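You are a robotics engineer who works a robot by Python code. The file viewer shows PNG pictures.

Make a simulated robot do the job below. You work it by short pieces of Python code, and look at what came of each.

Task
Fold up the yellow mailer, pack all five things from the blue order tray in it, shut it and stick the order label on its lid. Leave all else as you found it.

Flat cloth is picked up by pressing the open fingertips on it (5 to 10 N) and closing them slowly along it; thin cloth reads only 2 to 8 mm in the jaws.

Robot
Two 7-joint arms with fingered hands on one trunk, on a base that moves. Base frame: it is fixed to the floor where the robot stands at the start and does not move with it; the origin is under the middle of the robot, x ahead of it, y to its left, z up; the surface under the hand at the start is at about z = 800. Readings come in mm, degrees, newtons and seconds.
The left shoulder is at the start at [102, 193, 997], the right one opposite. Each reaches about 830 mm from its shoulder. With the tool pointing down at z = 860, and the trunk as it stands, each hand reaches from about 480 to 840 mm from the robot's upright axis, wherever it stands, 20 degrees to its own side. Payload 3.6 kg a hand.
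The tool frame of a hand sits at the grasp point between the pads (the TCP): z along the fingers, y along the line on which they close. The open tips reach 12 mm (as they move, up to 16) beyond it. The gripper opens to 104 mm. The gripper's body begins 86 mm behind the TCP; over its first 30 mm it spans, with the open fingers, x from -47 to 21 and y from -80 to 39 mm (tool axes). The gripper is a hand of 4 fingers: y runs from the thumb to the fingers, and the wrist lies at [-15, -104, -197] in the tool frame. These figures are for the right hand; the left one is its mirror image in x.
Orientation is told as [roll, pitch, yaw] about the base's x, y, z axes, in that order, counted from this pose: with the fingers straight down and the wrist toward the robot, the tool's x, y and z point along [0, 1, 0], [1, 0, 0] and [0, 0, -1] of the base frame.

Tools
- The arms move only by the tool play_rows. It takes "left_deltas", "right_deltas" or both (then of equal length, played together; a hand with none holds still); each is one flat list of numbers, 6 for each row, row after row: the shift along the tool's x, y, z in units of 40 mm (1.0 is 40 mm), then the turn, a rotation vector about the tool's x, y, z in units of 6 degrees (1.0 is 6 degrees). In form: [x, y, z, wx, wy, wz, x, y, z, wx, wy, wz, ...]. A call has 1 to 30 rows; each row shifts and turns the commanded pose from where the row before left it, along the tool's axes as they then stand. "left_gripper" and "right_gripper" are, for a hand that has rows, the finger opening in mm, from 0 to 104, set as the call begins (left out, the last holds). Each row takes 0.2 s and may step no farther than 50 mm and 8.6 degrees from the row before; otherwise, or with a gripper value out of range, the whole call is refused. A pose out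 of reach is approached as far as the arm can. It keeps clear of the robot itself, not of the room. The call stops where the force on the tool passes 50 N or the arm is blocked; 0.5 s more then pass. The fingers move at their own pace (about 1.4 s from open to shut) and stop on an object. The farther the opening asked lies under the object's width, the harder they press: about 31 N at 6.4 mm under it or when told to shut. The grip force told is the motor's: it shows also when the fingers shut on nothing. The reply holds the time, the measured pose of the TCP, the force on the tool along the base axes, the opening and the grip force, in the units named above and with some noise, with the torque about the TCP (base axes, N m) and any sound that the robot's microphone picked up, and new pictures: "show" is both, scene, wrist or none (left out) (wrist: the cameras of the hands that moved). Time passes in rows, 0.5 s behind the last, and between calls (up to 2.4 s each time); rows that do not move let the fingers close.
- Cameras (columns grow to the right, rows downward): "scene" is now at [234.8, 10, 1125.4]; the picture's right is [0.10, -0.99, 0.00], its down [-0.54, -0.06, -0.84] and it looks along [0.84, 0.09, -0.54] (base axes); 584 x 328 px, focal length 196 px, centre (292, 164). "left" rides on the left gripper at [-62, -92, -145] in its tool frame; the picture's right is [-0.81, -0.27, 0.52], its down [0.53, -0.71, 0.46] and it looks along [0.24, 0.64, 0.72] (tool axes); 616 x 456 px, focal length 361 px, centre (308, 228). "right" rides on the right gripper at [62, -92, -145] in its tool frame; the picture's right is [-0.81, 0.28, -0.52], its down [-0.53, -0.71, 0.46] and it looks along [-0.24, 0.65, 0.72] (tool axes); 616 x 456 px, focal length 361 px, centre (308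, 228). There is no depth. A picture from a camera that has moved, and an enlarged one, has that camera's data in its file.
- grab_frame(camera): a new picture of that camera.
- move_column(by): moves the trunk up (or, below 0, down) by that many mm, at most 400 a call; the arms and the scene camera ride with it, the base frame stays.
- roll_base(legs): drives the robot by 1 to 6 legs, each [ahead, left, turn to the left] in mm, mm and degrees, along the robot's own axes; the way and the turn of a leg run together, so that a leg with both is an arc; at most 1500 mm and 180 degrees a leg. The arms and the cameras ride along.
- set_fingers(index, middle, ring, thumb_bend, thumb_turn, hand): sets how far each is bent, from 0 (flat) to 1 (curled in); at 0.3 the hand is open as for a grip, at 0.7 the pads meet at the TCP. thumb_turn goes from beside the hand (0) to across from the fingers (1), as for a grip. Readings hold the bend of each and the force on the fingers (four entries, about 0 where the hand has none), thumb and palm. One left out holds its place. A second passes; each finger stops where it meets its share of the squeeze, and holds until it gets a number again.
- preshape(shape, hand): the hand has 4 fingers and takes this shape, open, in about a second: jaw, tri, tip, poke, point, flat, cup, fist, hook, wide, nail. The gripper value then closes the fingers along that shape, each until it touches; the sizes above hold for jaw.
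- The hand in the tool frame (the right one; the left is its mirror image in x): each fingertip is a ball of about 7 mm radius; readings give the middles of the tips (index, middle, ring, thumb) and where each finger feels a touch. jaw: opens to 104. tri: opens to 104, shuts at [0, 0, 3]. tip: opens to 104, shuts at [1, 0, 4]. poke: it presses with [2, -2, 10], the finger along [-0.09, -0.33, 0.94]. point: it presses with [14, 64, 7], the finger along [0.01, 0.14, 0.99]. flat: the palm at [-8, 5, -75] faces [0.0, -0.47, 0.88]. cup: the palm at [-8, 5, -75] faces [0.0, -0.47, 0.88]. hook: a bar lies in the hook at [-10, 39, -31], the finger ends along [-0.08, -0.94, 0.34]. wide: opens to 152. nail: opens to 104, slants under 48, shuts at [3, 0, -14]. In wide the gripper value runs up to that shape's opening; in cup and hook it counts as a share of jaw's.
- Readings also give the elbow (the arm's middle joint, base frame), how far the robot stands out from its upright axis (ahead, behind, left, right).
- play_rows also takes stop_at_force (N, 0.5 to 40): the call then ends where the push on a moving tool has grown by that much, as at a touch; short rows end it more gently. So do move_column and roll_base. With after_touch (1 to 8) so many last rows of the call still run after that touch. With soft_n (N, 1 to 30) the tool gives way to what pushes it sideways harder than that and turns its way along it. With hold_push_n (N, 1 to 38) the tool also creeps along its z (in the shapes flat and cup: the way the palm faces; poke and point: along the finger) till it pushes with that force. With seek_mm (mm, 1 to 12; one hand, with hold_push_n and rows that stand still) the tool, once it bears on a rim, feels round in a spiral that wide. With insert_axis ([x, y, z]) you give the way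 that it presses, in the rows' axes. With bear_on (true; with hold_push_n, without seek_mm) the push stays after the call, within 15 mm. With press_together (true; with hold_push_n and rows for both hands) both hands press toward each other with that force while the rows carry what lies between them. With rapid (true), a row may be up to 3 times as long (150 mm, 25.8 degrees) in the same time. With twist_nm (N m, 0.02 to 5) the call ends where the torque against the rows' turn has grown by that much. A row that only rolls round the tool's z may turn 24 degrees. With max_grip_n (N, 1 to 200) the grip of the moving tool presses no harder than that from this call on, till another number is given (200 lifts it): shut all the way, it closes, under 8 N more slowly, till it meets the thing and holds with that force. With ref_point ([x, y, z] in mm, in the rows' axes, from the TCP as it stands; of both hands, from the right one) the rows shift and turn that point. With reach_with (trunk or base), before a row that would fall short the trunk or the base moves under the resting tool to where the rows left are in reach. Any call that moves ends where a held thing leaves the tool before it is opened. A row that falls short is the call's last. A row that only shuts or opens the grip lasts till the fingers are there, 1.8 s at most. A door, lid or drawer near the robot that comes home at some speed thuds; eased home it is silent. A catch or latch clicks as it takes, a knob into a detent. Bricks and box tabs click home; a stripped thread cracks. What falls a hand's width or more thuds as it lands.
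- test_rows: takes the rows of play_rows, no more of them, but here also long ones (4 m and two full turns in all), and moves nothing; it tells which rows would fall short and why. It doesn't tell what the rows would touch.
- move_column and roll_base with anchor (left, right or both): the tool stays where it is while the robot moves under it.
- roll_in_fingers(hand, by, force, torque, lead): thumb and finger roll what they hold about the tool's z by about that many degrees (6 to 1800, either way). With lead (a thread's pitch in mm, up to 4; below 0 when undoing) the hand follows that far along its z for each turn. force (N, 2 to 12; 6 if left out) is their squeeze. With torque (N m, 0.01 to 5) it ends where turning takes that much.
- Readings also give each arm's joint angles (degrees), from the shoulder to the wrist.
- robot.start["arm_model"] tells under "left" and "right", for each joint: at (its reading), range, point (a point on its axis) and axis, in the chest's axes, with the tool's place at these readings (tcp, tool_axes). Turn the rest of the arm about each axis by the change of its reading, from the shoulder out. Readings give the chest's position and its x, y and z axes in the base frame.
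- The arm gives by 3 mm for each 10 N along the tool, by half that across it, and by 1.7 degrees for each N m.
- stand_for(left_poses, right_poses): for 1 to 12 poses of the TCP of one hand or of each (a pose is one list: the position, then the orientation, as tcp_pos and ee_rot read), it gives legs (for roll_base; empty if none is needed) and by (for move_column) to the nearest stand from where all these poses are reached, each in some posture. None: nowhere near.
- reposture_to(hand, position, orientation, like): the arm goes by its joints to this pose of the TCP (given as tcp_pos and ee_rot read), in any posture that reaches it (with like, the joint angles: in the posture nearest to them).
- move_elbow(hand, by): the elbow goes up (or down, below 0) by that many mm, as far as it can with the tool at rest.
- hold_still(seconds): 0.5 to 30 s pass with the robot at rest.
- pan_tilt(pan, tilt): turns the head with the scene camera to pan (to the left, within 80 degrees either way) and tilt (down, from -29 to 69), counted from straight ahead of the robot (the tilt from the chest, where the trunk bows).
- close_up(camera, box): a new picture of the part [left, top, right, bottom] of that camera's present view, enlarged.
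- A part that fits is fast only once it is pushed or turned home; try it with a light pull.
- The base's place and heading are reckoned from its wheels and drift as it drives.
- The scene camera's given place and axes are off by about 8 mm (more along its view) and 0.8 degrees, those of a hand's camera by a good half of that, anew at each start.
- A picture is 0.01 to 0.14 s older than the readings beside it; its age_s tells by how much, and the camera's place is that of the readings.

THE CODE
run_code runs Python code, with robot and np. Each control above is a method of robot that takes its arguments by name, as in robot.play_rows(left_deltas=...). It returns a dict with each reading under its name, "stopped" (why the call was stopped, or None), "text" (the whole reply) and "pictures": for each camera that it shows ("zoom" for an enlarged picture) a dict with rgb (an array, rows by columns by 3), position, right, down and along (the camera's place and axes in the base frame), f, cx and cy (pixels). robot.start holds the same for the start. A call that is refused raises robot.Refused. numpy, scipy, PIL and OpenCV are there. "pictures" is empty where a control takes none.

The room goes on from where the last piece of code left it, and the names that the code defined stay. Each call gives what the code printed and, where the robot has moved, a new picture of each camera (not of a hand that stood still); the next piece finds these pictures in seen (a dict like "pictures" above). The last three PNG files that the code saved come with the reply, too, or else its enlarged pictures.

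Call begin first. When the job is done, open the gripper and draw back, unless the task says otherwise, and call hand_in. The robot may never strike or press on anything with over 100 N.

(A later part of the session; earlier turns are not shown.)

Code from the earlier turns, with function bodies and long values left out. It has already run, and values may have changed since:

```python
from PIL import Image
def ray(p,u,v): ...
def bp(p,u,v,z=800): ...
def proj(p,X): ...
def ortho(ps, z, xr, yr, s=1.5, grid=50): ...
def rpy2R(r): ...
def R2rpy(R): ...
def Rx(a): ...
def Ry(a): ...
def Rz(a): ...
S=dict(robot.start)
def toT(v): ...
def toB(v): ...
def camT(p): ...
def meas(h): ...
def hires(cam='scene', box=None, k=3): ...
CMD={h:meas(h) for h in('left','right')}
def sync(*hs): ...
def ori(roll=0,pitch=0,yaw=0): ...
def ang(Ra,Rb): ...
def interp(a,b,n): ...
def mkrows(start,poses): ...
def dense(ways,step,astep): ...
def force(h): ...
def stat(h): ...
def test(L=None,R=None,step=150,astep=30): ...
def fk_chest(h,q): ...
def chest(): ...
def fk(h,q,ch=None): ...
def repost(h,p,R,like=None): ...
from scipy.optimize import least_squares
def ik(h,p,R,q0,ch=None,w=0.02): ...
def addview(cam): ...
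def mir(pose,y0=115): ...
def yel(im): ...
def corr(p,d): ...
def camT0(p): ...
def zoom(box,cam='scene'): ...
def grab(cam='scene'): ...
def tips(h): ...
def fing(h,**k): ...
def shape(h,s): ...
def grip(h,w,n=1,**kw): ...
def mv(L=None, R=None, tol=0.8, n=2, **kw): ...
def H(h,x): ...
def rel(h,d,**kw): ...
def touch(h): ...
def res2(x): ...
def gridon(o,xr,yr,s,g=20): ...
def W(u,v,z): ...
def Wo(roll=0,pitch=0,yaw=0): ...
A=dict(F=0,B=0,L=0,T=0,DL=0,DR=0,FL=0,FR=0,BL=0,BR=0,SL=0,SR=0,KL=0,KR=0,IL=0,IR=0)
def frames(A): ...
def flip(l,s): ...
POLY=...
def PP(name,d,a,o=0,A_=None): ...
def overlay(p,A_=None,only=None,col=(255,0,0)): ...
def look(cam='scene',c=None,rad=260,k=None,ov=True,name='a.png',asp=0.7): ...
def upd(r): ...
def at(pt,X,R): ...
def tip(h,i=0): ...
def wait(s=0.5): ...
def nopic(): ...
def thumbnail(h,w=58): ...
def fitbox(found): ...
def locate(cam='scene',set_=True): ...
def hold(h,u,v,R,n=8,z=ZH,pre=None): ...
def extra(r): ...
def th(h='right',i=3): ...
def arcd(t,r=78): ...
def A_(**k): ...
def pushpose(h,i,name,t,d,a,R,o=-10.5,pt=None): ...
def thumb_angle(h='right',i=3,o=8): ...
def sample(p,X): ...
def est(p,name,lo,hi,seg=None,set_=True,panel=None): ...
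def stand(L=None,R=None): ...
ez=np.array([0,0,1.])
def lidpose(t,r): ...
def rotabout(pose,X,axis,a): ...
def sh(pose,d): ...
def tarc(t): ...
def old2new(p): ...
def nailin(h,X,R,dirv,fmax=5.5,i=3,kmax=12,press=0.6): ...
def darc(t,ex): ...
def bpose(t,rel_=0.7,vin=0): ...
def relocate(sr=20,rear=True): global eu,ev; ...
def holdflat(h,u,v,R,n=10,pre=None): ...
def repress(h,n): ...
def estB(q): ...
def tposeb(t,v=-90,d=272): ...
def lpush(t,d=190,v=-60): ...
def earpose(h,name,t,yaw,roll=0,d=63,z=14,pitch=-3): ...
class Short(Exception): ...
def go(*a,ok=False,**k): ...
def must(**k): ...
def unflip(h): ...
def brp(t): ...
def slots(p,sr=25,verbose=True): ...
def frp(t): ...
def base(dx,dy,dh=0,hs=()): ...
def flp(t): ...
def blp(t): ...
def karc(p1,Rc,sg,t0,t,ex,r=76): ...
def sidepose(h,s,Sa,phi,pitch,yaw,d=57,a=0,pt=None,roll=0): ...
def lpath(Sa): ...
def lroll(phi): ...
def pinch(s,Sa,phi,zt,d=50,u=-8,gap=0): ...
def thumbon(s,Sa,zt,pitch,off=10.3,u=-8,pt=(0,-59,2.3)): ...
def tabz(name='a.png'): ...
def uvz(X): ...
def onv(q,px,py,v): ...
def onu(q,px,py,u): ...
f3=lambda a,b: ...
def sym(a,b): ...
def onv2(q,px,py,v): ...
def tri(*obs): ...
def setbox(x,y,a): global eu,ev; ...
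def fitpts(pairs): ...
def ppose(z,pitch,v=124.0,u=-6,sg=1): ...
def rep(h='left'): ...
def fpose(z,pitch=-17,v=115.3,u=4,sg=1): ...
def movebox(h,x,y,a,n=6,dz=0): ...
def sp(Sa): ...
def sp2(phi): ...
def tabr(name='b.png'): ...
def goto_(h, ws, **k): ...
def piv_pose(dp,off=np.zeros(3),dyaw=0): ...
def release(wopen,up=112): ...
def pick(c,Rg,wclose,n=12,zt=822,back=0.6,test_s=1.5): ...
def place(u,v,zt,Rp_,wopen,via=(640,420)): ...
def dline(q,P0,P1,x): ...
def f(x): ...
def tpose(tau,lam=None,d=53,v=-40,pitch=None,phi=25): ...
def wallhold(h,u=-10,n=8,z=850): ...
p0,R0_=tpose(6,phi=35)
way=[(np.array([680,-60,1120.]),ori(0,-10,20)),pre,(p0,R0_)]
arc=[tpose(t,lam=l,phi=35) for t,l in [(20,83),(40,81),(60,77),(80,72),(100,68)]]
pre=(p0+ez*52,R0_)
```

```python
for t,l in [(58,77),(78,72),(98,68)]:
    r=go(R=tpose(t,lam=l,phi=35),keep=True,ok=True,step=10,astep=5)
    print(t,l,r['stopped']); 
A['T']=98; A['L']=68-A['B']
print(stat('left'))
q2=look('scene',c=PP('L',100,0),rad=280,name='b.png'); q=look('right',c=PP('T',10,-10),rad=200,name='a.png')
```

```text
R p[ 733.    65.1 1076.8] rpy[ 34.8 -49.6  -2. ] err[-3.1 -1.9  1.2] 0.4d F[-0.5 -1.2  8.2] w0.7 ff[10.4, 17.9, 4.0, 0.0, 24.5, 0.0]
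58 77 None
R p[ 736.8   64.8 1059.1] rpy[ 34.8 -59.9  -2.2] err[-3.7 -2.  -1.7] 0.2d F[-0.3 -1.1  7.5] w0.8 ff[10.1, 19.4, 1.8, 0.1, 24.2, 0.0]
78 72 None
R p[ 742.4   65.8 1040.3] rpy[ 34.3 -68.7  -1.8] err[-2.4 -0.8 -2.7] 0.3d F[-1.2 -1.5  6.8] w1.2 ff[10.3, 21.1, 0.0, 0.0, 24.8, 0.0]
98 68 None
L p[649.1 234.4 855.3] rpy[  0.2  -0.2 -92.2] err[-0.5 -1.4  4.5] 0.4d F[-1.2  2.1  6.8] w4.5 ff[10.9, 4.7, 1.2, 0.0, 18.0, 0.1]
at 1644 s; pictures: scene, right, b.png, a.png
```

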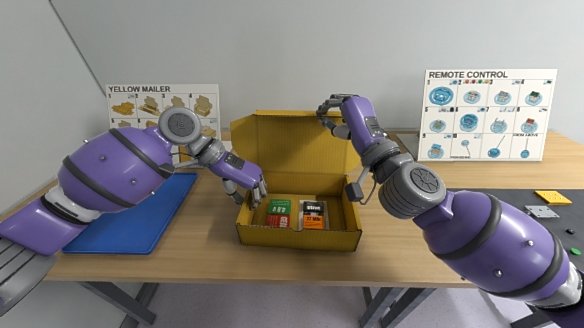

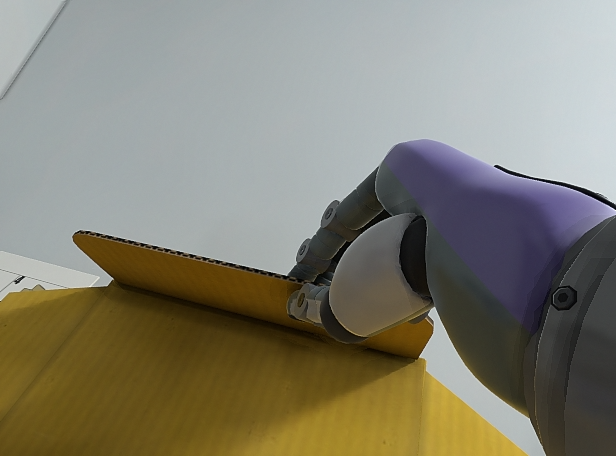

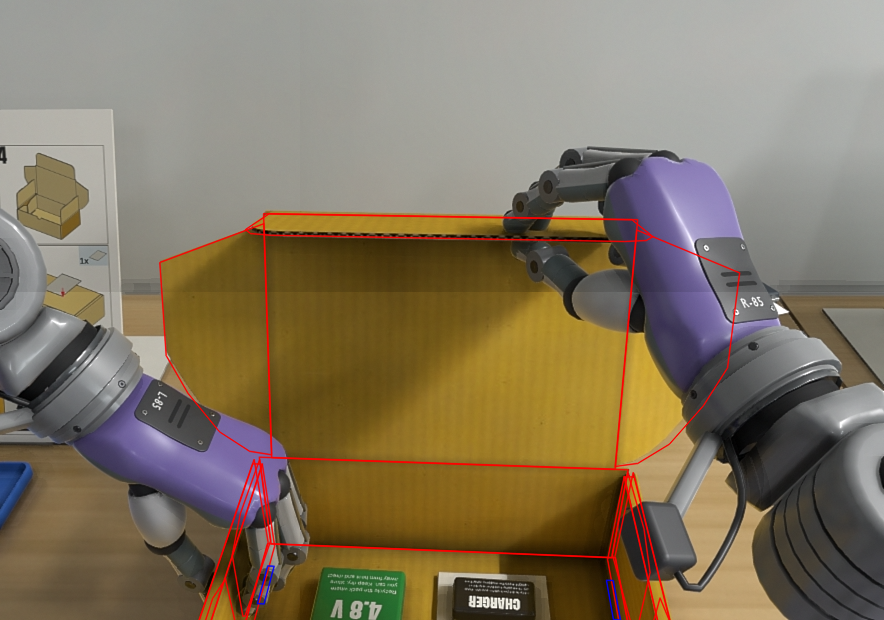

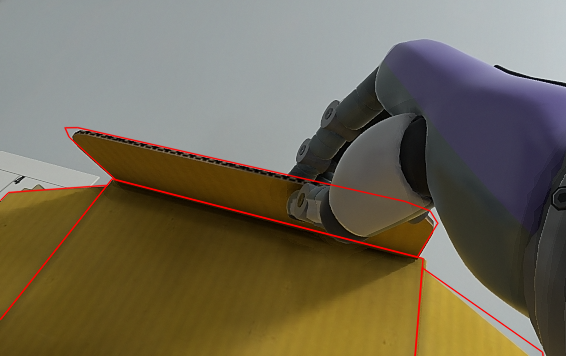

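```python
p,R_=meas('right'); print('cam',uvz(p+R_@np.array([62,-92,-145.])))
w=tpose(103,lam=68,phi=35); print('cam next',uvz(w[0]+w[1]@np.array([62,-92,-145.])))
r=go(R=w,keep=True,ok=True,step=10,astep=5)
for t,l in [(88,73),(76,77)]:
    r=go(R=tpose(t,lam=l,phi=35),keep=True,ok=True,step=10,astep=5)
    print(t,l,r['stopped']); 
A['T']=76; A['L']=77-A['B']
q2=look('scene',c=PP('L',100,0),rad=280,name='b.png'); q=look('right',c=PP('T',10,-10),rad=200,name='a.png')
```

```text
cam [ -86.3  -75.4 1010.8]
cam next [ -83.4  -74.4 1000. ]
R p[ 741.3   65.4 1036.4] rpy[ 34.3 -71.3  -2.2] err[-2.4 -1.2 -2. ] 0.5d F[-0.3 -4.1  6.2] w1.3 ff[10.5, 21.4, 0.0, 0.0, 25.5, 0.0]
R p[ 731.6   65.3 1047.7] rpy[ 35.3 -66.   -2.6] err[-1.6 -1.8 -4.5] 0.2d F[-0.2 -2.   4.5] w0.6 ff[9.8, 19.5, 0.1, 0.0, 25.5, 0.0]
88 73 None
R p[ 724.3   67.  1057.1] rpy[ 35.  -61.4  -2.5] err[-1.4 -0.4 -4.9] 0.3d F[-0.2 -2.   2.8] w0.6 ff[9.9, 18.0, 0.1, 0.0, 25.4, 0.1]
76 77 None
at 1646 s; pictures: scene, right, b.png, a.png
```

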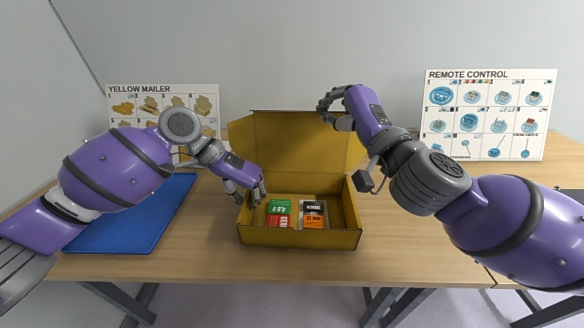

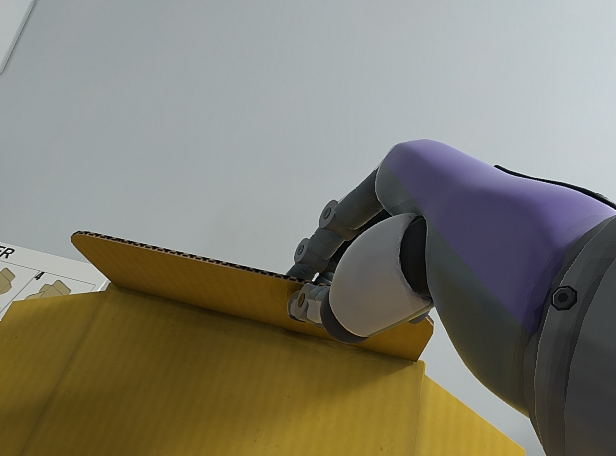

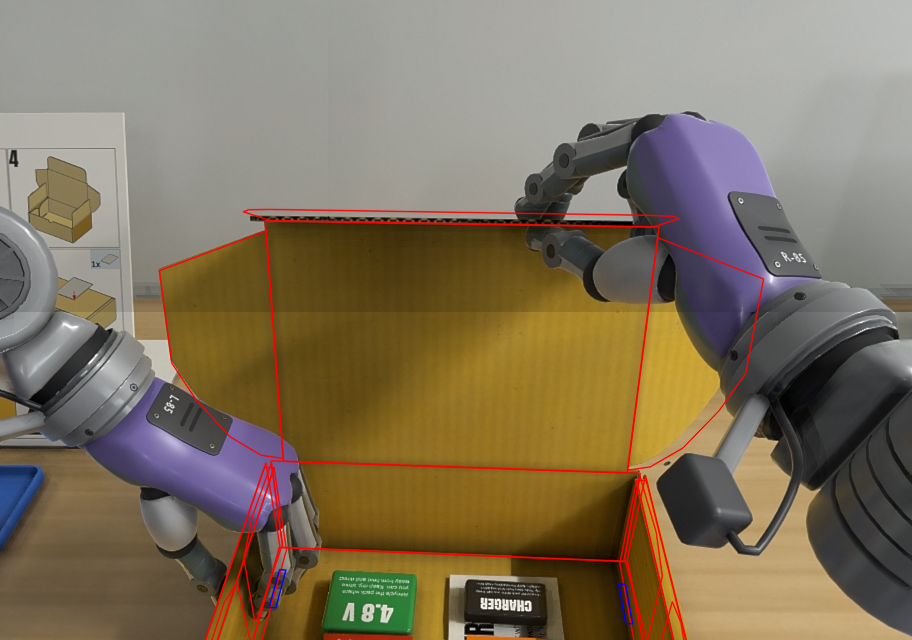

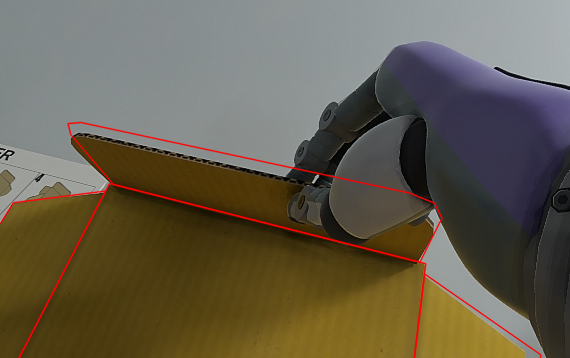

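```python
sync('right'); grip('right',50,5); 
p,R_=meas('right')
w1=(p-R_[:,2]*55+ez*0,R_)
print(test(R=[w1,(np.array([640,-110,1060.]),R_)]))
mv(R=[w1,(np.array([640,-110,1060.]),R_)],n=0,step=25)
A['T']=74; A['L']=78-A['B']
q2=look('scene',c=PP('L',100,0),rad=280,name='b.png'); q=look('right',c=PP('L',120,-10),rad=240,name='a.png',asp=0.9)
```

```text
every row is in reach
right fingertips at the last pose, as now bent (base frame): [[619.0, -237.0, 1088.0], [624.0, -252.0, 1083.0], [560.0, -286.0, 1068.0], [590.0, -237.0, 1029.0]]
R p[ 640.1 -112.5 1057. ] rpy[ 35.2 -61.   -2.5] err[ 0.1 -2.5 -3. ] 0.2d F[-0.8 -0.3 -0.4] w49.5 ff[0.0, 0.1, 0.1, 0.0, 0.0, 0.1]
at 1652 s; pictures: scene, right, b.png, a.png
```

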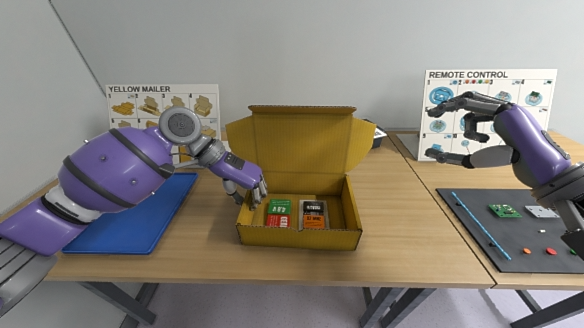

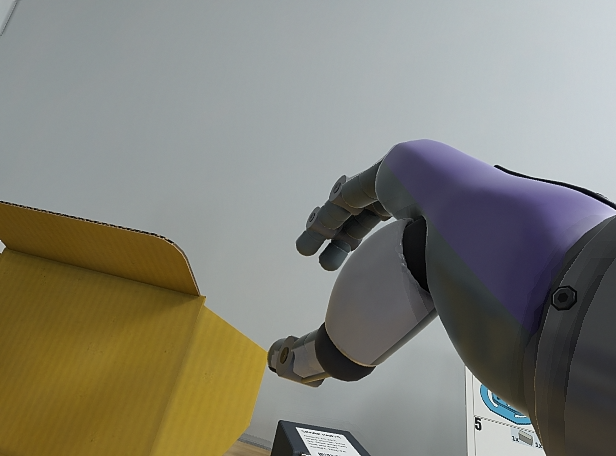

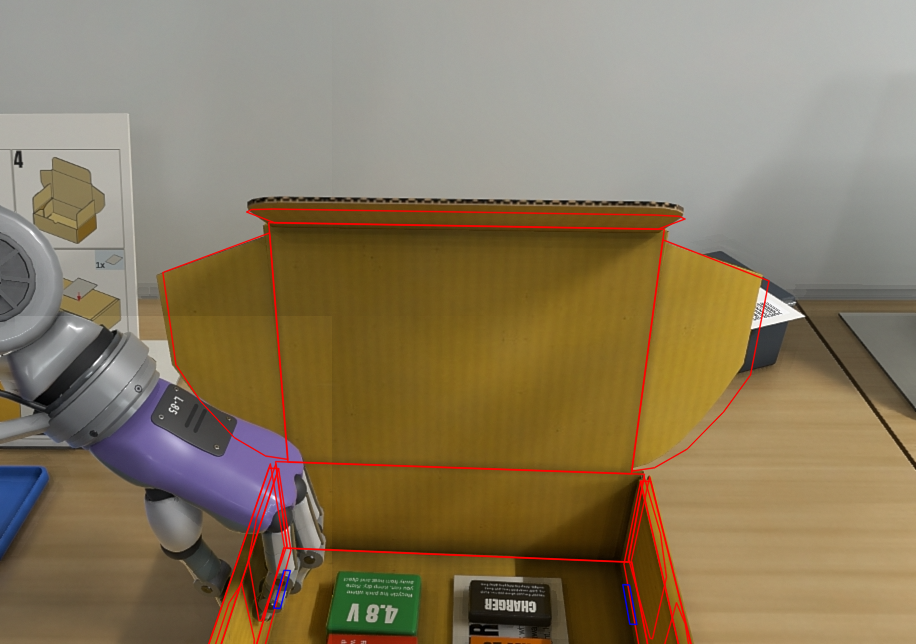

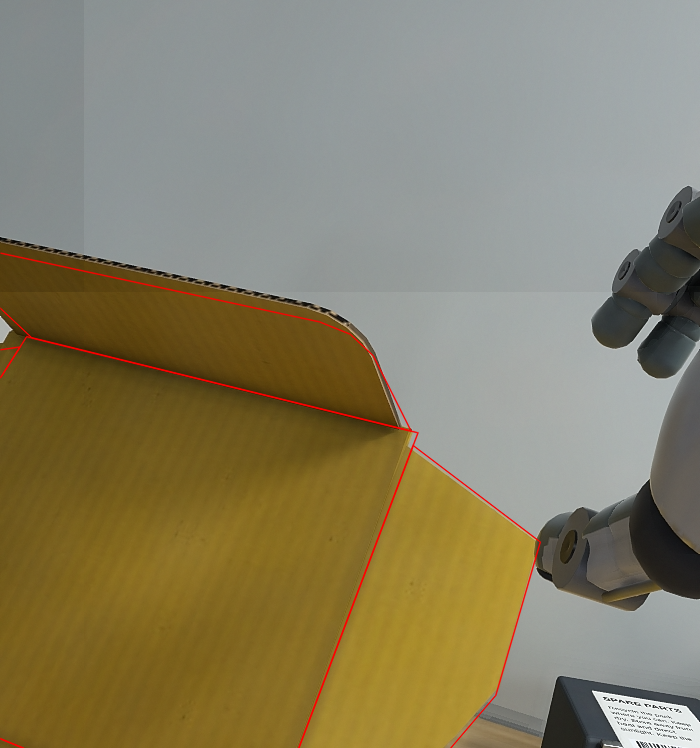

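```python
A['T']=70; A['L']=78-A['B']
shape('right','point'); print(np.round(tip('right')),[np.round(tip('right',i)) for i in range(4)])
def dpose(h,de,lam,d=50,a=52,yaw=68,pitch=-40,o=-10.5):
    s='DR' if h=='right' else 'DL'; sg=1 if h=='right' else -1
    A2=A_(**{s:de,'L':lam-A['B']})
    return at(tip(h),PP(s,d,sg*a,o,A2),Wo(0,pitch,sg*yaw))
st=dpose('right',-8,78,o=-32)
out=(st[0]+np.array([-10,-55,15.]),st[1])
arc=[dpose('right',de,l) for de,l in [(-8,78),(10,88),(30,95),(50,93),(70,88),(90,82),(110,77),(120,74)]]
sync('right')
way=[(np.array([660,-230,1010.]),out[1]),out,st]
for w in way+arc: print(np.round(uvz(w[0]+w[1]@tip('right'))), 'wrist',np.round(w[0]+w[1]@np.array([-15,-104,-197.])),'cam',np.round(w[0]+w[1]@np.array([62,-92,-145.])),'thumb',np.round(uvz(w[0]+w[1]@tip('right',3))))
print(test(R=way+arc))
```

```text
[14. 66. -2.] [array([14., 66., -2.]), array([-10.,  -6., -55.]), array([-25., -11., -57.]), array([ 18.,  35., -27.])]
[  27. -291. 1054.] wrist [ 588. -424. 1094.] cam [ 536. -353. 1062.] thumb [   8. -326. 1053.]
[ 128. -215.  938.] wrist [ 693. -353.  979.] cam [ 640. -282.  946.] thumb [ 109. -251.  938.]
[ 136. -160.  923.] wrist [ 703. -298.  964.] cam [ 650. -227.  931.] thumb [ 117. -195.  923.]
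[ 115. -163.  928.] wrist [ 682. -300.  968.] cam [ 629. -229.  936.] thumb [  96. -198.  927.]
[  91. -166.  932.] wrist [ 657. -302.  973.] cam [ 605. -231.  941.] thumb [  72. -201.  932.]
[  67. -163.  931.] wrist [ 634. -298.  971.] cam [ 581. -227.  939.] thumb [  48. -199.  930.]
[  53. -155.  931.] wrist [ 620. -289.  971.] cam [ 568. -218.  939.] thumb [  34. -190.  930.]
[  46. -142.  934.] wrist [ 613. -276.  974.] cam [ 561. -205.  942.] thumb [  27. -177.  933.]
[  45. -125.  939.] wrist [ 613. -259.  979.] cam [ 561. -188.  947.] thumb [  26. -161.  938.]
[  50. -107.  942.] wrist [ 619. -242.  983.] cam [ 566. -171.  951.] thumb [  31. -143.  942.]
[ 55. -99. 944.] wrist [ 624. -233.  984.] cam [ 572. -163.  952.] thumb [  36. -134.  943.]
right hand would fall short: row 1, 2, 3, 4, 5, 6, 7, 8, 9, 10, 11, 12, 13 (row 1: joint 7 at its end (1 is at the shoulder); short by 59.0 mm and 24.0 degrees; another posture of the arm reaches the last pose; with reach_with the robot looks for a place from which the rows are in reach)
right fingertips at the last pose, as now bent (base frame): [[692.0, -135.0, 944.0], [657.0, -223.0, 939.0], [666.0, -235.0, 938.0], [663.0, -167.0, 943.0]]
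at 1653 s; pictures: scene, right
```

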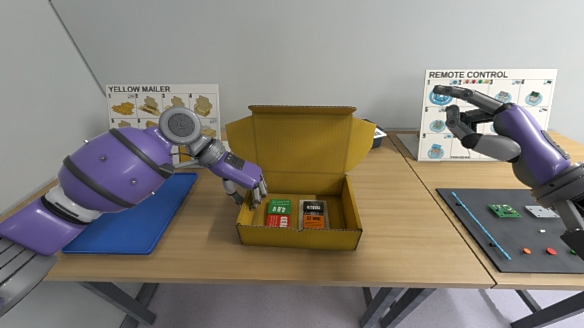

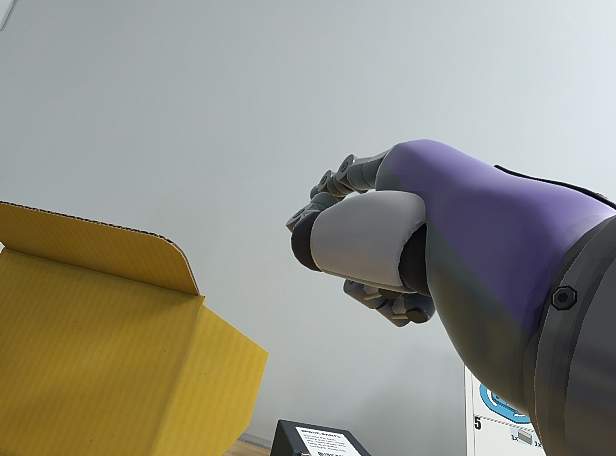

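```python
print(S['right_joint angles'])
print([np.round(tip('right',i)) for i in range(4)])
q0=np.array([107.2, 77.6, -58.0, 108.4, 108.2, -62.9, -21.1])
for w in way+arc:
    r=ik('right',w[0],w[1],q0); print(np.round(r[0]),r[1:]); q0=r[0]
```

```text
[35.8, 96.6, -22.4, 132.3, -69.5, -34.3, 169.1]
[array([14., 66., -2.]), array([-10.,  -6., -55.]), array([-25., -11., -57.]), array([ 18.,  35., -27.])]
[ 84.  72. -40.  73. 149. -74. -76.] (np.float64(0.019071400577559884),)
[ 91.  46. -48.  47. 139. -73. -88.] (np.float64(0.01790493281496181),)
[ 88.  43. -49.  53. 138. -65. -86.] (np.float64(0.004704486811371924),)
[ 85.  48. -48.  62. 139. -61. -84.] (np.float64(0.0045471384768221166),)
[ 81.  53. -47.  71. 140. -58. -82.] (np.float64(0.004024437592559059),)
[ 77.  57. -46.  79. 142. -54. -82.] (np.float64(0.003453994779506054),)
[ 74.  60. -46.  84. 143. -51. -81.] (np.float64(0.002198530527201746),)
[ 74.  60. -46.  88. 142. -48. -80.] (np.float64(0.001714762268042289),)
[ 75.  60. -47.  90. 140. -46. -77.] (np.float64(0.0015628969770881363),)
[ 77.  58. -49.  91. 138. -44. -75.] (np.float64(0.0015035045696023398),)
[ 78.  57. -50.  91. 137. -43. -74.] (np.float64(0.0007155603614204261),)
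at 1653 s; pictures: none, as the robot has not moved
```

```python
p,R_=meas('right')
print(test(R=(np.array([600,-270,1080.]),R_)))
mv(R=(np.array([600,-270,1080.]),R_),n=0)
repost('right',np.array([640,-270,1050.]),out[1],like=[84,72,-40,73,149,-74,-76])
sync('right'); print(test(R=[out,st]+arc))
```

```text
right hand would fall short: row 1, 2 (row 1: joint 1, 7 at its end (1 is at the shoulder); short by 42.0 mm and 1.0 degrees; another posture of the arm reaches the last pose; with reach_with the robot looks for a place from which the rows are in reach)
right fingertips at the last pose, as now bent (base frame): [[557.0, -385.0, 1143.0], [484.0, -418.0, 1094.0], [485.0, -432.0, 1087.0], [518.0, -387.0, 1126.0]]
  >> right hand out of reach, approached as far as the arm can: row 2 (row 2: joint 1, 7 at its end (1 is at the shoulder); short by 24.0 mm and 1.0 degrees)
  !! short ['right']
Traceback (most recent call last):
  File "code223", line 3, in <module>
    mv(R=(np.array([600,-270,1080.]),R_),n=0)
    ~~^^^^^^^^^^^^^^^^^^^^^^^^^^^^^^^^^^^^^^^
  File "code17", line 4, in mv
    r=go(L=L,R=R,quiet=True,**kw)
  File "code77", line 7, in go
    if not ok and ('out of reach' in r['text'] or (r['stopped'] and 'stop_at_force' not in k and 'twist_nm' not in k)): raise Short(str(r['stopped'])+extra(r))
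                                                                                                                        ^^^^^^^^^^^^^^^^^^^^^^^^^^^^^^^^^^^^^^^
Short: Noneright hand out of reach, approached as far as the arm can: row 2 (row 2: joint 1, 7 at its end (1 is at the shoulder); short by 24.0 mm and 1.0 degrees)
at 1657 s; pictures: scene, right
```

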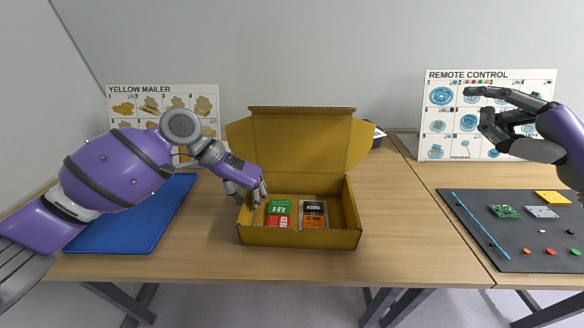

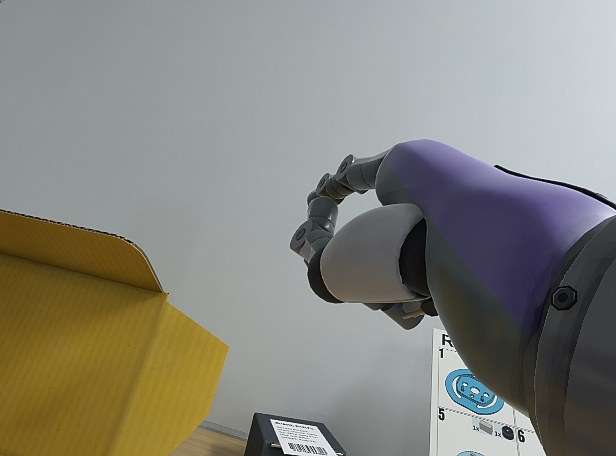

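```python
print(stat('right'),S['right_joint angles'])
qa=np.array(S['right_joint angles']); 
tp=np.array([640,-270,1050.]); qb,_=ik('right',tp,out[1],[84,72,-40,73,149,-74,-76])
print(np.round(qb))
for s in np.linspace(0,1,11):
    a,A3,e_,w_=fk('right',qa+(qb-qa)*s,chest()); print(np.round(a),'idx',np.round(a+A3@tip('right')),'cam',np.round(a+A3@np.array([62,-92,-145.])),np.round(e_),np.round(w_))
```

```text
R p[ 627.1 -152.  1061.9] rpy[ 35.2 -60.7  -3.2] err[0. 0. 0.] 0.0d F[1.1 0.1 0.3] w95.6 ff[0.0, 0.0, 0.0, 0.0, 0.0, 0.0] [170.7, 106.9, -143.6, 130.4, -80.9, -9.3, 173.5]
[ 89.  74. -39.  68. 149. -82. -73.]
[ 627. -152. 1063.] idx [ 650. -141. 1122.] cam [ 446. -175. 1058.] [[ 206.  -10. 1107.]
 [ 205.  -78. 1107.]
 [ 186. -167. 1087.]
 [ 170. -381. 1036.]
 [ 265. -361. 1035.]
 [ 436. -268. 1046.]
 [ 485. -245. 1058.]] [[-0. -1. -0.]
 [ 1. -0. -1.]
 [-0. -1. -0.]
 [ 0. -0.  1.]
 [ 1.  0.  0.]
 [-0.  1.  0.]
 [ 1.  0.  0.]]
[ 662. -232. 1088.] idx [ 684. -223. 1147.] cam [ 482. -211. 1070.] [[ 206.  -10. 1107.]
 [ 205.  -78. 1107.]
 [ 187. -169. 1093.]
 [ 174. -386. 1058.]
 [ 271. -376. 1057.]
 [ 450. -299. 1063.]
 [ 503. -288. 1077.]] [[-0. -1. -0.]
 [ 1. -0. -1.]
 [-0. -1. -0.]
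 [ 0. -0.  1.]
 [ 1.  0.  0.]
 [-0.  1.  1.]
 [ 1.  0.  0.]]
[ 688. -317. 1102.] idx [ 713. -310. 1161.] cam [ 520. -249. 1084.] [[ 206.  -10. 1107.]
 [ 205.  -78. 1107.]
 [ 190. -170. 1098.]
 [ 183. -389. 1077.]
 [ 280. -387. 1077.]
 [ 465. -326. 1084.]
 [ 519. -328. 1096.]] [[-0. -1. -0.]
 [ 1. -0. -1.]
 [-0. -1. -0.]
 [-0. -0.  1.]
 [ 1.  0.  0.]
 [-0.  0.  1.]
 [ 1. -0.  0.]]
[ 700. -395. 1100.] idx [ 733. -392. 1155.] cam [ 553. -287. 1094.] [[ 206.  -10. 1107.]
 [ 205.  -78. 1107.]
 [ 194. -171. 1103.]
 [ 196. -391. 1093.]
 [ 292. -396. 1096.]
 [ 481. -347. 1105.]
 [ 534. -363. 1113.]] [[-0. -1. -0.]
 [ 0. -0. -1.]
 [-0. -1. -0.]
 [-0. -0.  1.]
 [ 1.  0.  0.]
 [-0.  0.  1.]
 [ 1. -0.  0.]]
[ 699. -452. 1077.] idx [ 742. -454. 1124.] cam [ 575. -319. 1097.] [[ 206.  -10. 1107.]
 [ 205.  -78. 1107.]
 [ 198. -171. 1106.]
 [ 211. -391. 1104.]
 [ 307. -402. 1111.]
 [ 498. -365. 1126.]
 [ 547. -390. 1123.]] [[-0. -1. -0.]
 [ 0. -0. -1.]
 [-0. -1. -0.]
 [-0. -0.  1.]
 [ 1.  0.  0.]
 [-0. -0.  1.]
 [ 1. -0. -0.]]
[ 689. -476. 1041.] idx [ 744. -481. 1073.] cam [ 583. -337. 1095.] [[ 206.  -10. 1107.]
 [ 205.  -78. 1107.]
 [ 203. -171. 1107.]
 [ 228. -390. 1110.]
 [ 323. -406. 1121.]
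 [ 515. -380. 1144.]
 [ 560. -407. 1127.]] [[-0. -1. -0.]
 [ 0. -0. -1.]
 [-0. -1. -0.]
 [-0.  0.  1.]
 [ 1.  0.  0.]
 [-0. -1.  1.]
 [ 1. -0. -0.]]
[ 676. -463. 1001.] idx [ 738. -464. 1016.] cam [ 578. -340. 1095.] [[ 206.  -10. 1107.]
 [ 205.  -78. 1107.]
 [ 209. -171. 1107.]
 [ 246. -389. 1112.]
 [ 339. -410. 1126.]
 [ 531. -393. 1157.]
 [ 572. -414. 1126.]] [[-0. -1. -0.]
 [-0.  0. -1.]
 [ 0. -1. -0.]
 [-0. -0.  1.]
 [ 1.  0.  0.]
 [-0. -1.  1.]
 [ 1. -0. -1.]]
[ 664. -420.  974.] idx [ 726. -405.  977.] cam [ 563. -338. 1103.] [[ 206.  -10. 1107.]
 [ 205.  -78. 1107.]
 [ 214. -171. 1106.]
 [ 263. -386. 1108.]
 [ 354. -412. 1126.]
 [ 546. -407. 1164.]
 [ 582. -413. 1123.]] [[-0. -1. -0.]
 [-0.  0. -1.]
 [ 0. -1. -0.]
 [-0. -0.  1.]
 [ 1.  0.  0.]
 [-0. -1.  0.]
 [ 1. -0. -1.]]
[ 655. -360.  972.] idx [ 707. -325.  975.] cam [ 543. -344. 1115.] [[ 206.  -10. 1107.]
 [ 205.  -78. 1107.]
 [ 219. -170. 1103.]
 [ 278. -382. 1100.]
 [ 367. -415. 1118.]
 [ 558. -423. 1163.]
 [ 590. -409. 1121.]] [[-0. -1. -0.]
 [-0.  0. -1.]
 [ 0. -1. -0.]
 [-0. -0.  1.]
 [ 1. -0.  0.]
 [ 0. -1. -0.]
 [ 1.  0. -1.]]
[ 647. -304.  998.] idx [ 681. -253. 1017.] cam [ 525. -365. 1119.] [[ 206.  -10. 1107.]
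 [ 205.  -78. 1107.]
 [ 223. -169. 1099.]
 [ 291. -378. 1087.]
 [ 377. -418. 1105.]
 [ 566. -442. 1153.]
 [ 593. -407. 1121.]] [[-0. -1. -0.]
 [-0.  0. -1.]
 [ 0. -1. -0.]
 [-0. -0.  1.]
 [ 1. -0.  0.]
 [ 0. -1. -1.]
 [ 1.  1. -1.]]
[ 640. -270. 1050.] idx [ 646. -221. 1090.] cam [ 516. -393. 1102.] [[ 206.  -10. 1107.]
 [ 205.  -78. 1107.]
 [ 226. -168. 1093.]
 [ 301. -374. 1070.]
 [ 383. -422. 1085.]
 [ 568. -464. 1134.]
 [ 590. -416. 1122.]] [[-0. -1. -0.]
 [-1.  0. -1.]
 [ 0. -1. -0.]
 [-0. -0.  1.]
 [ 1. -0.  0.]
 [ 0. -0. -1.]
 [ 0.  1. -0.]]
at 1657 s; pictures: none, as the robot has not moved
```

```python
repost('right',tp,out[1],like=qb)
sync('right'); print(test(R=[out,st]+arc)); print(stat('left'))
```

```text
R p[ 641.3 -271.6 1049.5] rpy[  0.2 -40.   65.6] err[ 1.3 -1.6 -0.5] 0.2d F[ 0.4 -0.1  0. ] w95.6 ff[0.1, 0.0, 0.0, 0.1, 0.0, 0.1] [91.8, 74.6, -41.6, 67.3, 149.8, -82.6, -73.6] 
every row is in reach
right fingertips at the last pose, as now bent (base frame): [[689.0, -138.0, 940.0], [655.0, -224.0, 940.0], [663.0, -238.0, 942.0], [661.0, -169.0, 940.0]]
L p[650.  234.7 851.8] rpy[  0.1  -0.2 -92.2] err[ 0.4 -1.2  1. ] 0.3d F[1.1 0.7 8.8] w4.7 ff[10.3, 5.8, 2.0, 0.0, 19.0, 0.1]
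at 1662 s; pictures: scene, right
```

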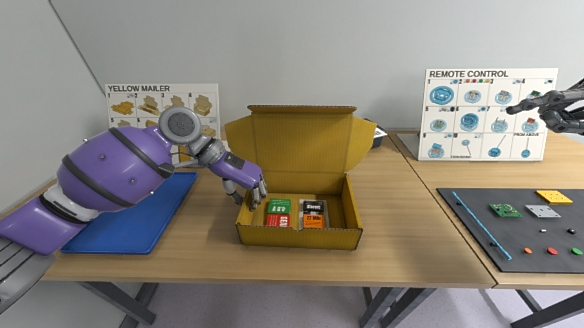

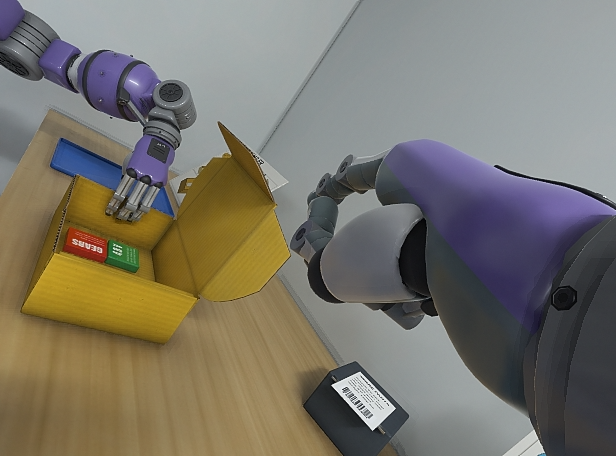

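```python
qs=look('right',c=W(30,-50,940),rad=250,name='a.png',asp=0.9)
qd=hires('right',[280,340,440,456],5); Image.fromarray(qd['rgb']).save('c.png'); QD1=qd
r=upd(robot.play_rows(left_deltas=[0.]*18,max_grip_n=30,left_gripper=0)); print(extra(r))
def press_more(h,n):
    p,R_=CMD[h]
    for k in range(6):
        f=force(h)[2]
        if f>n-1: break
        p=p-ez*min(2.0,(n-f)*0.45); go(**H(h,(p,R_)),keep=True,quiet=True,ok=True)
    print(stat(h))
press_more('left',14)
mv(R=[out,st],n=1,step=25)
q2=look('scene',c=PP('L',70,-60),rad=250,name='b.png')
```

```text
L p[649.  235.  852.2] rpy[  0.2  -0.3 -92.3] err[-0.6 -0.9  4.6] 0.4d F[-0.2  2.5 15. ] w4.1 ff[16.9, 8.9, 3.4, 0.0, 31.7, 0.1]
R p[ 772.8 -103.7  880.3] rpy[  0.  -40.1  65.7] err[-1.6 -0.2  0.8] 0.2d F[0.1 0.4 0.3] w95.6 ff[0.0, 0.0, 0.1, 0.0, 0.1, 0.0]
at 1668 s; pictures: scene, right, a.png, c.png, b.png
```

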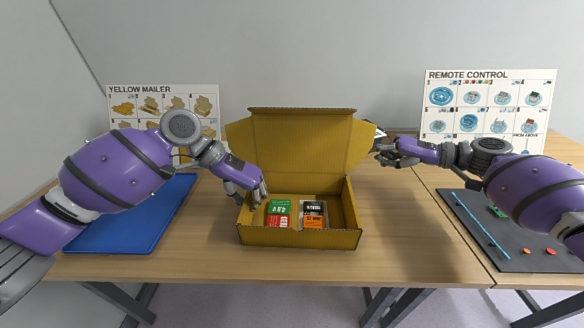

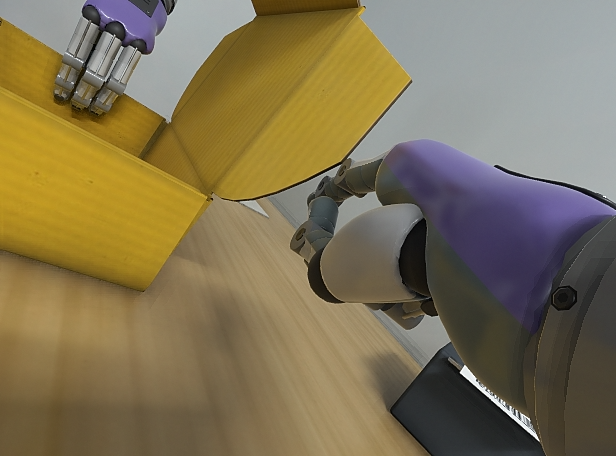

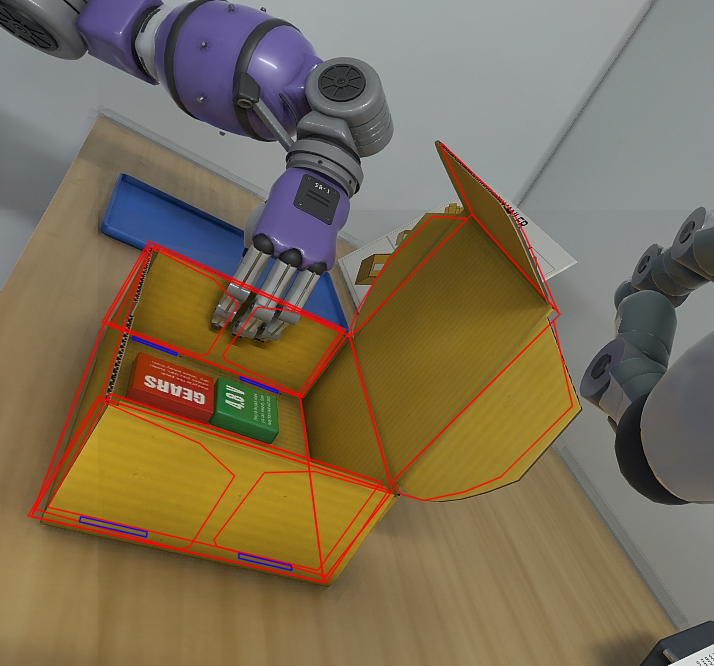

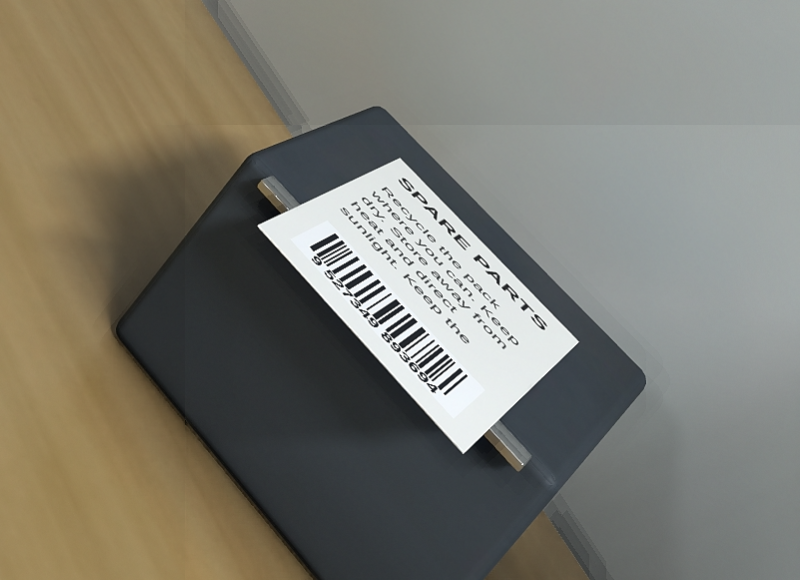

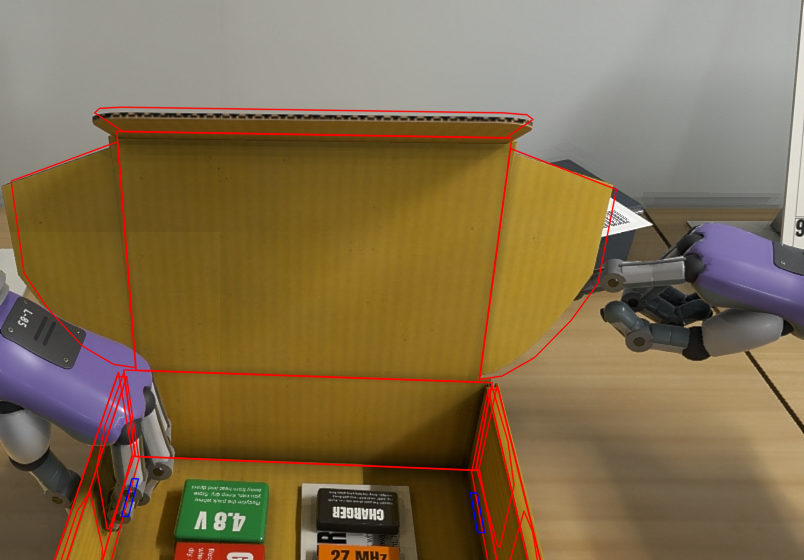

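```python
for de,l in [(-8,78),(10,88),(30,95),(50,93)]:
    r=go(R=dpose('right',de,l),keep=True,ok=True,step=8)
A['DR']=50; A['L']=93-A['B']
print(stat('left'))
qs=look('right',c=W(30,-80,960),rad=200,name='a.png',asp=0.9); q2=look('scene',c=PP('L',60,-30),rad=250,name='b.png',asp=0.8)
```

```text
R p[ 754.9 -105.2  889.4] rpy[  0.1 -40.1  65.6] err[ 1.1 -1.3  1.6] 0.2d F[ 0.8 -1.6 -1.3] w95.6 ff[1.6, 0.0, 0.0, 0.0, 0.0, 0.0]
R p[ 729.5 -107.3  894. ] rpy[  0.1 -40.1  65.5] err[ 0.2 -1.5  1.5] 0.1d F[ 0.7 -0.4 -1.2] w0.0 ff[0.6, 0.0, 0.0, 0.0, 0.0, 0.0]
R p[ 706. -106.  891.] rpy[  0.2 -40.2  65.3] err[-0.5 -3.2  0.4] 0.3d F[ 1.  -1.2 -0.1] w0.0 ff[1.7, 0.1, 0.0, 0.1, 0.0, 0.1]
R p[692.9 -95.1 892.7] rpy[  0.2 -40.2  65.2] err[ 1.1 -1.7  2.3] 0.3d F[ 2.4 -1.3 -0.8] w95.9 ff[2.5, 0.0, 0.0, 0.1, 0.0, 0.0]
L p[648.7 235.  852. ] rpy[  0.2  -0.3 -92.4] err[-0.9 -0.8  4.4] 0.5d F[-1.8  3.1 15.1] w4.1 ff[16.3, 8.8, 3.4, 0.0, 31.3, 0.0]
at 1672 s; pictures: scene, right, a.png, b.png
```

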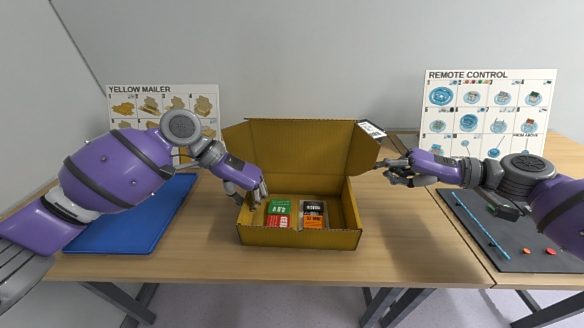

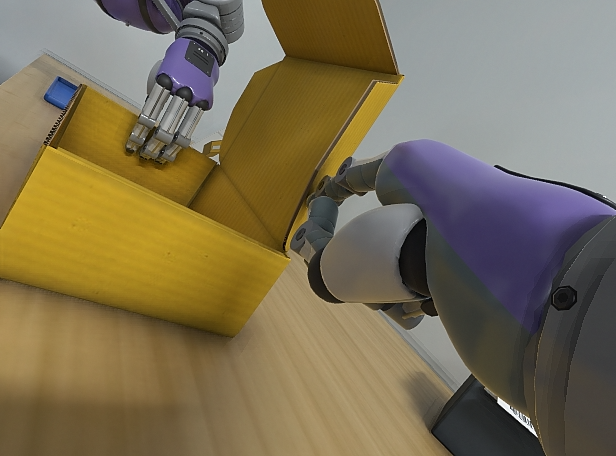

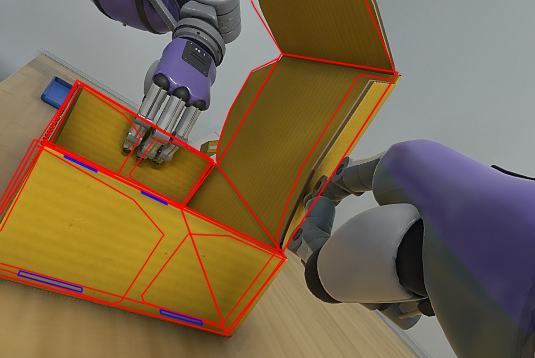

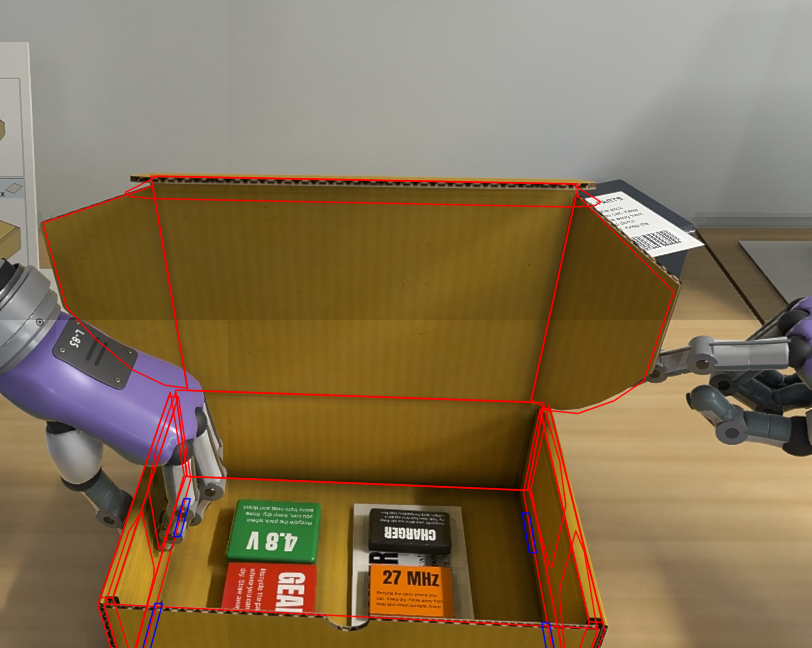

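```python
A['T']=63
for de,l in [(70,89),(90,84),(105,80),(118,77)]:
    r=go(R=dpose('right',de,l),keep=True,ok=True,step=8)
A['DR']=118; A['L']=77-A['B']
print(stat('left'))
qs=look('right',c=W(30,-80,960),rad=200,name='a.png',asp=0.9); q2=look('scene',c=PP('L',60,-30),rad=250,name='b.png',asp=0.8)
```

```text
R p[684.5 -79.8 895.1] rpy[  0.1 -40.2  65.3] err[-0.2 -1.2  1.1] 0.3d F[ 1.  -1.2 -1. ] w95.9 ff[2.4, 0.1, 0.1, 0.0, 0.0, 0.1]
R p[683.8 -64.7 900.8] rpy[  0.1 -40.1  65.5] err[-0.3 -2.1  3.2] 0.1d F[-0.4 -1.6 -1.1] w95.9 ff[2.1, 0.0, 0.1, 0.0, 0.0, 0.1]
R p[687.6 -52.  903.7] rpy[  0.1 -40.4  65.6] err[-0.1 -2.5  3. ] 0.4d F[ 0.  -2.5 -0.7] w0.0 ff[2.0, 0.0, 0.0, 0.1, 0.1, 0.0]
R p[692.9 -43.7 903.6] rpy[  0.1 -40.4  65.6] err[-0.6 -3.4  2.2] 0.4d F[-0.6 -2.4 -0.2] w0.0 ff[2.0, 0.1, 0.1, 0.0, 0.0, 0.0]
L p[649.3 234.8 851.2] rpy[  0.2  -0.2 -92.3] err[-0.3 -1.   3.6] 0.4d F[-2.   1.4 13.2] w4.3 ff[14.8, 9.2, 4.4, 0.1, 30.7, 0.0]
at 1676 s; pictures: scene, right, a.png, b.png
```

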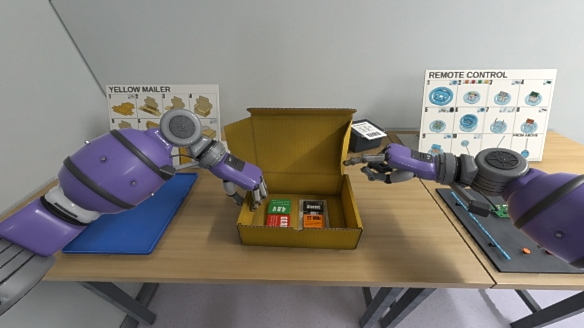

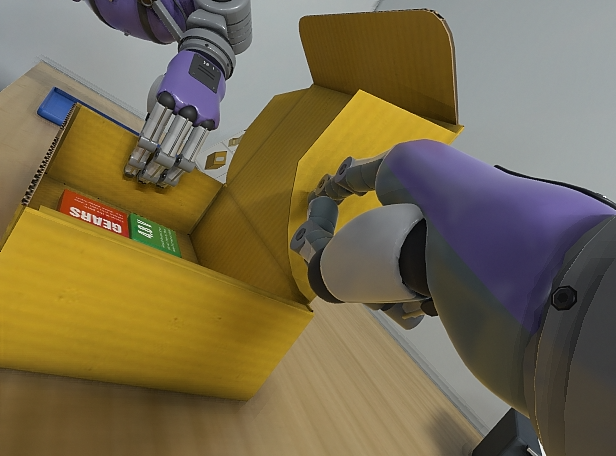

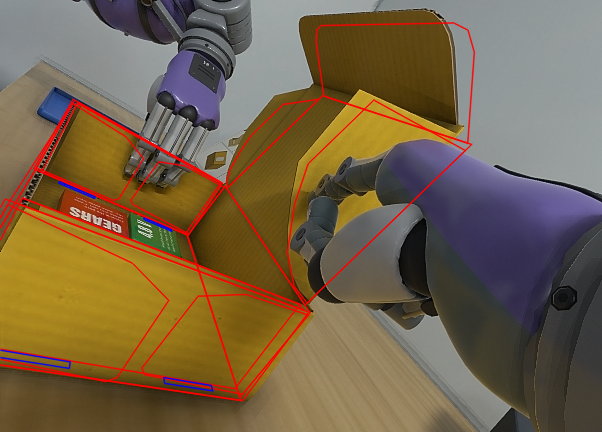

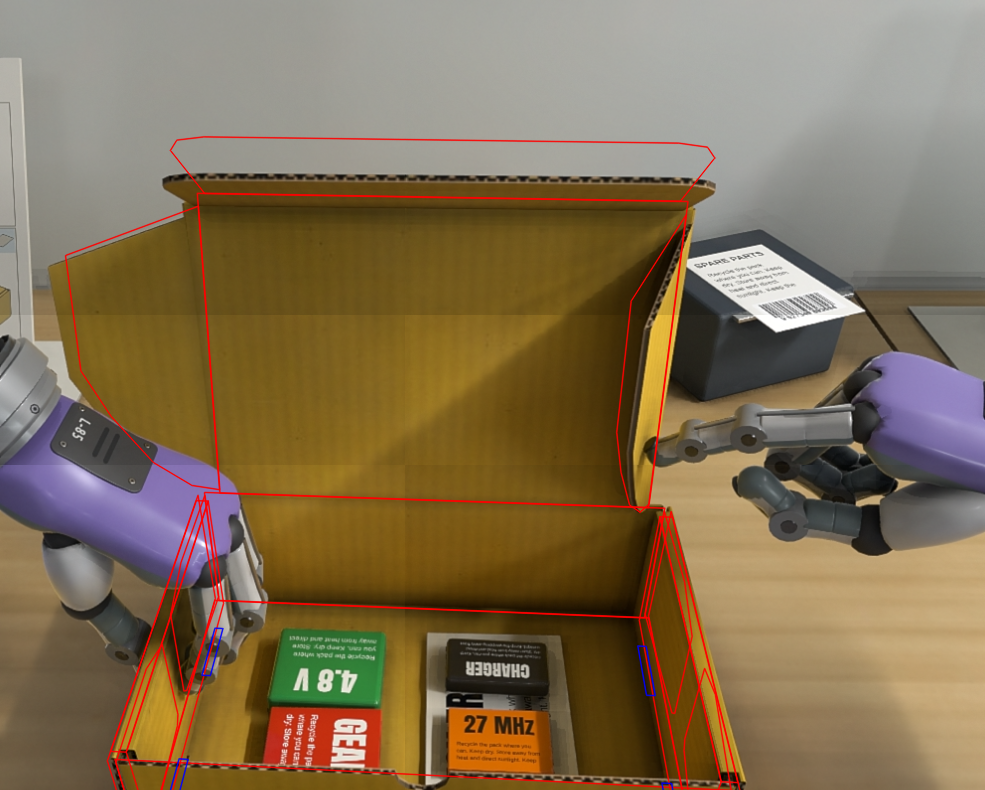

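```python
def fitA(obs,names,upd_=True):
    def f(x):
        A2=dict(A); A2.update(dict(zip(names,x))); res=[]
        for o in obs:
            q,u,v,pan=o[:4]; sc=np.linalg.norm(PP(pan,0,0,0,A2)-q['position'])/q['f']
            if len(o)==5:
                e=(np.array(proj(q,PP(pan,o[4][0],o[4][1],-1.5,A2)))-[u,v])*sc; res+=list(e)
            else:
                a=np.array(proj(q,PP(pan,o[4][0],o[4][1],-1.5,A2))); b=np.array(proj(q,PP(pan,o[5][0],o[5][1],-1.5,A2))); t=(b-a)/np.linalg.norm(b-a)
                res.append(((np.array([u,v])-a)@np.array([-t[1],t[0]]))*sc)
        return np.array(res)
    s=least_squares(f,[A[n] for n in names]); print(dict(zip(names,np.round(s.x,1))),'res',np.round(s.fun,1))
    if upd_: A.update(dict(zip(names,s.x)))
print(POLY['DR'],POLY['T'])
pr=grab('right')
fitA([(pr,360,90,'DR',(68,128)),(pr,463,128,'L',(159,-114.5)),(pr,380,12,'T',(74,-90),(74,90)),(q2,647,328,'DR',(68,128)),(q2,440,181,'T',(74,-90),(74,90)),(q2,440,207,'L',(159,-90),(159,90))],['L','T','DR'])
print(A['B']+A['L'])
for de,l in [(100,80),(80,82),(62,82)]:
    r=go(R=dpose('right',de,l),keep=True,ok=True,step=8)
A['DR']=82
qs=look('right',c=W(30,-80,980),rad=170,name='a.png',asp=1); q2=look('scene',c=PP('L',60,-30),rad=250,name='b.png',asp=0.8)
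```

```text
[(0, 2), (15, 4), (35, 17), (55, 43), (68, 68), (68, 128), (0, 153)] [(0, -111), (58, -111), (70, -105), (74, -93), (74, 93), (70, 105), (58, 111), (0, 111)]
{'L': np.float64(-3.3), 'T': np.float64(68.7), 'DR': np.float64(114.7)} res [-0.2  0.3  1.7  1.7 -2.2  0.1 -0.2  0.8 -1.4]
82.7170902091665
R p[687.2 -58.1 902.4] rpy[  0.1 -40.4  65.6] err[-0.5 -2.2  2.6] 0.4d F[-1.2  0.4  0. ] w0.0 ff[0.8, 0.0, 0.0, 0.1, 0.1, 0.1]
R p[689.  -74.9 899.8] rpy[  0.1 -40.2  65.5] err[ 0.5 -1.6  2. ] 0.2d F[-0.1  0.6 -1. ] w96.0 ff[0.3, 0.0, 0.1, 0.0, 0.0, 0.0]
R p[695.3 -85.5 898.6] rpy[  0.2 -40.3  65.7] err[-0.6  0.5  1.5] 0.4d F[ 0.2 -1.7  0. ] w96.0 ff[0.0, 0.0, 0.1, 0.0, 0.0, 0.0]
at 1679 s; pictures: scene, right, a.png, b.png
```

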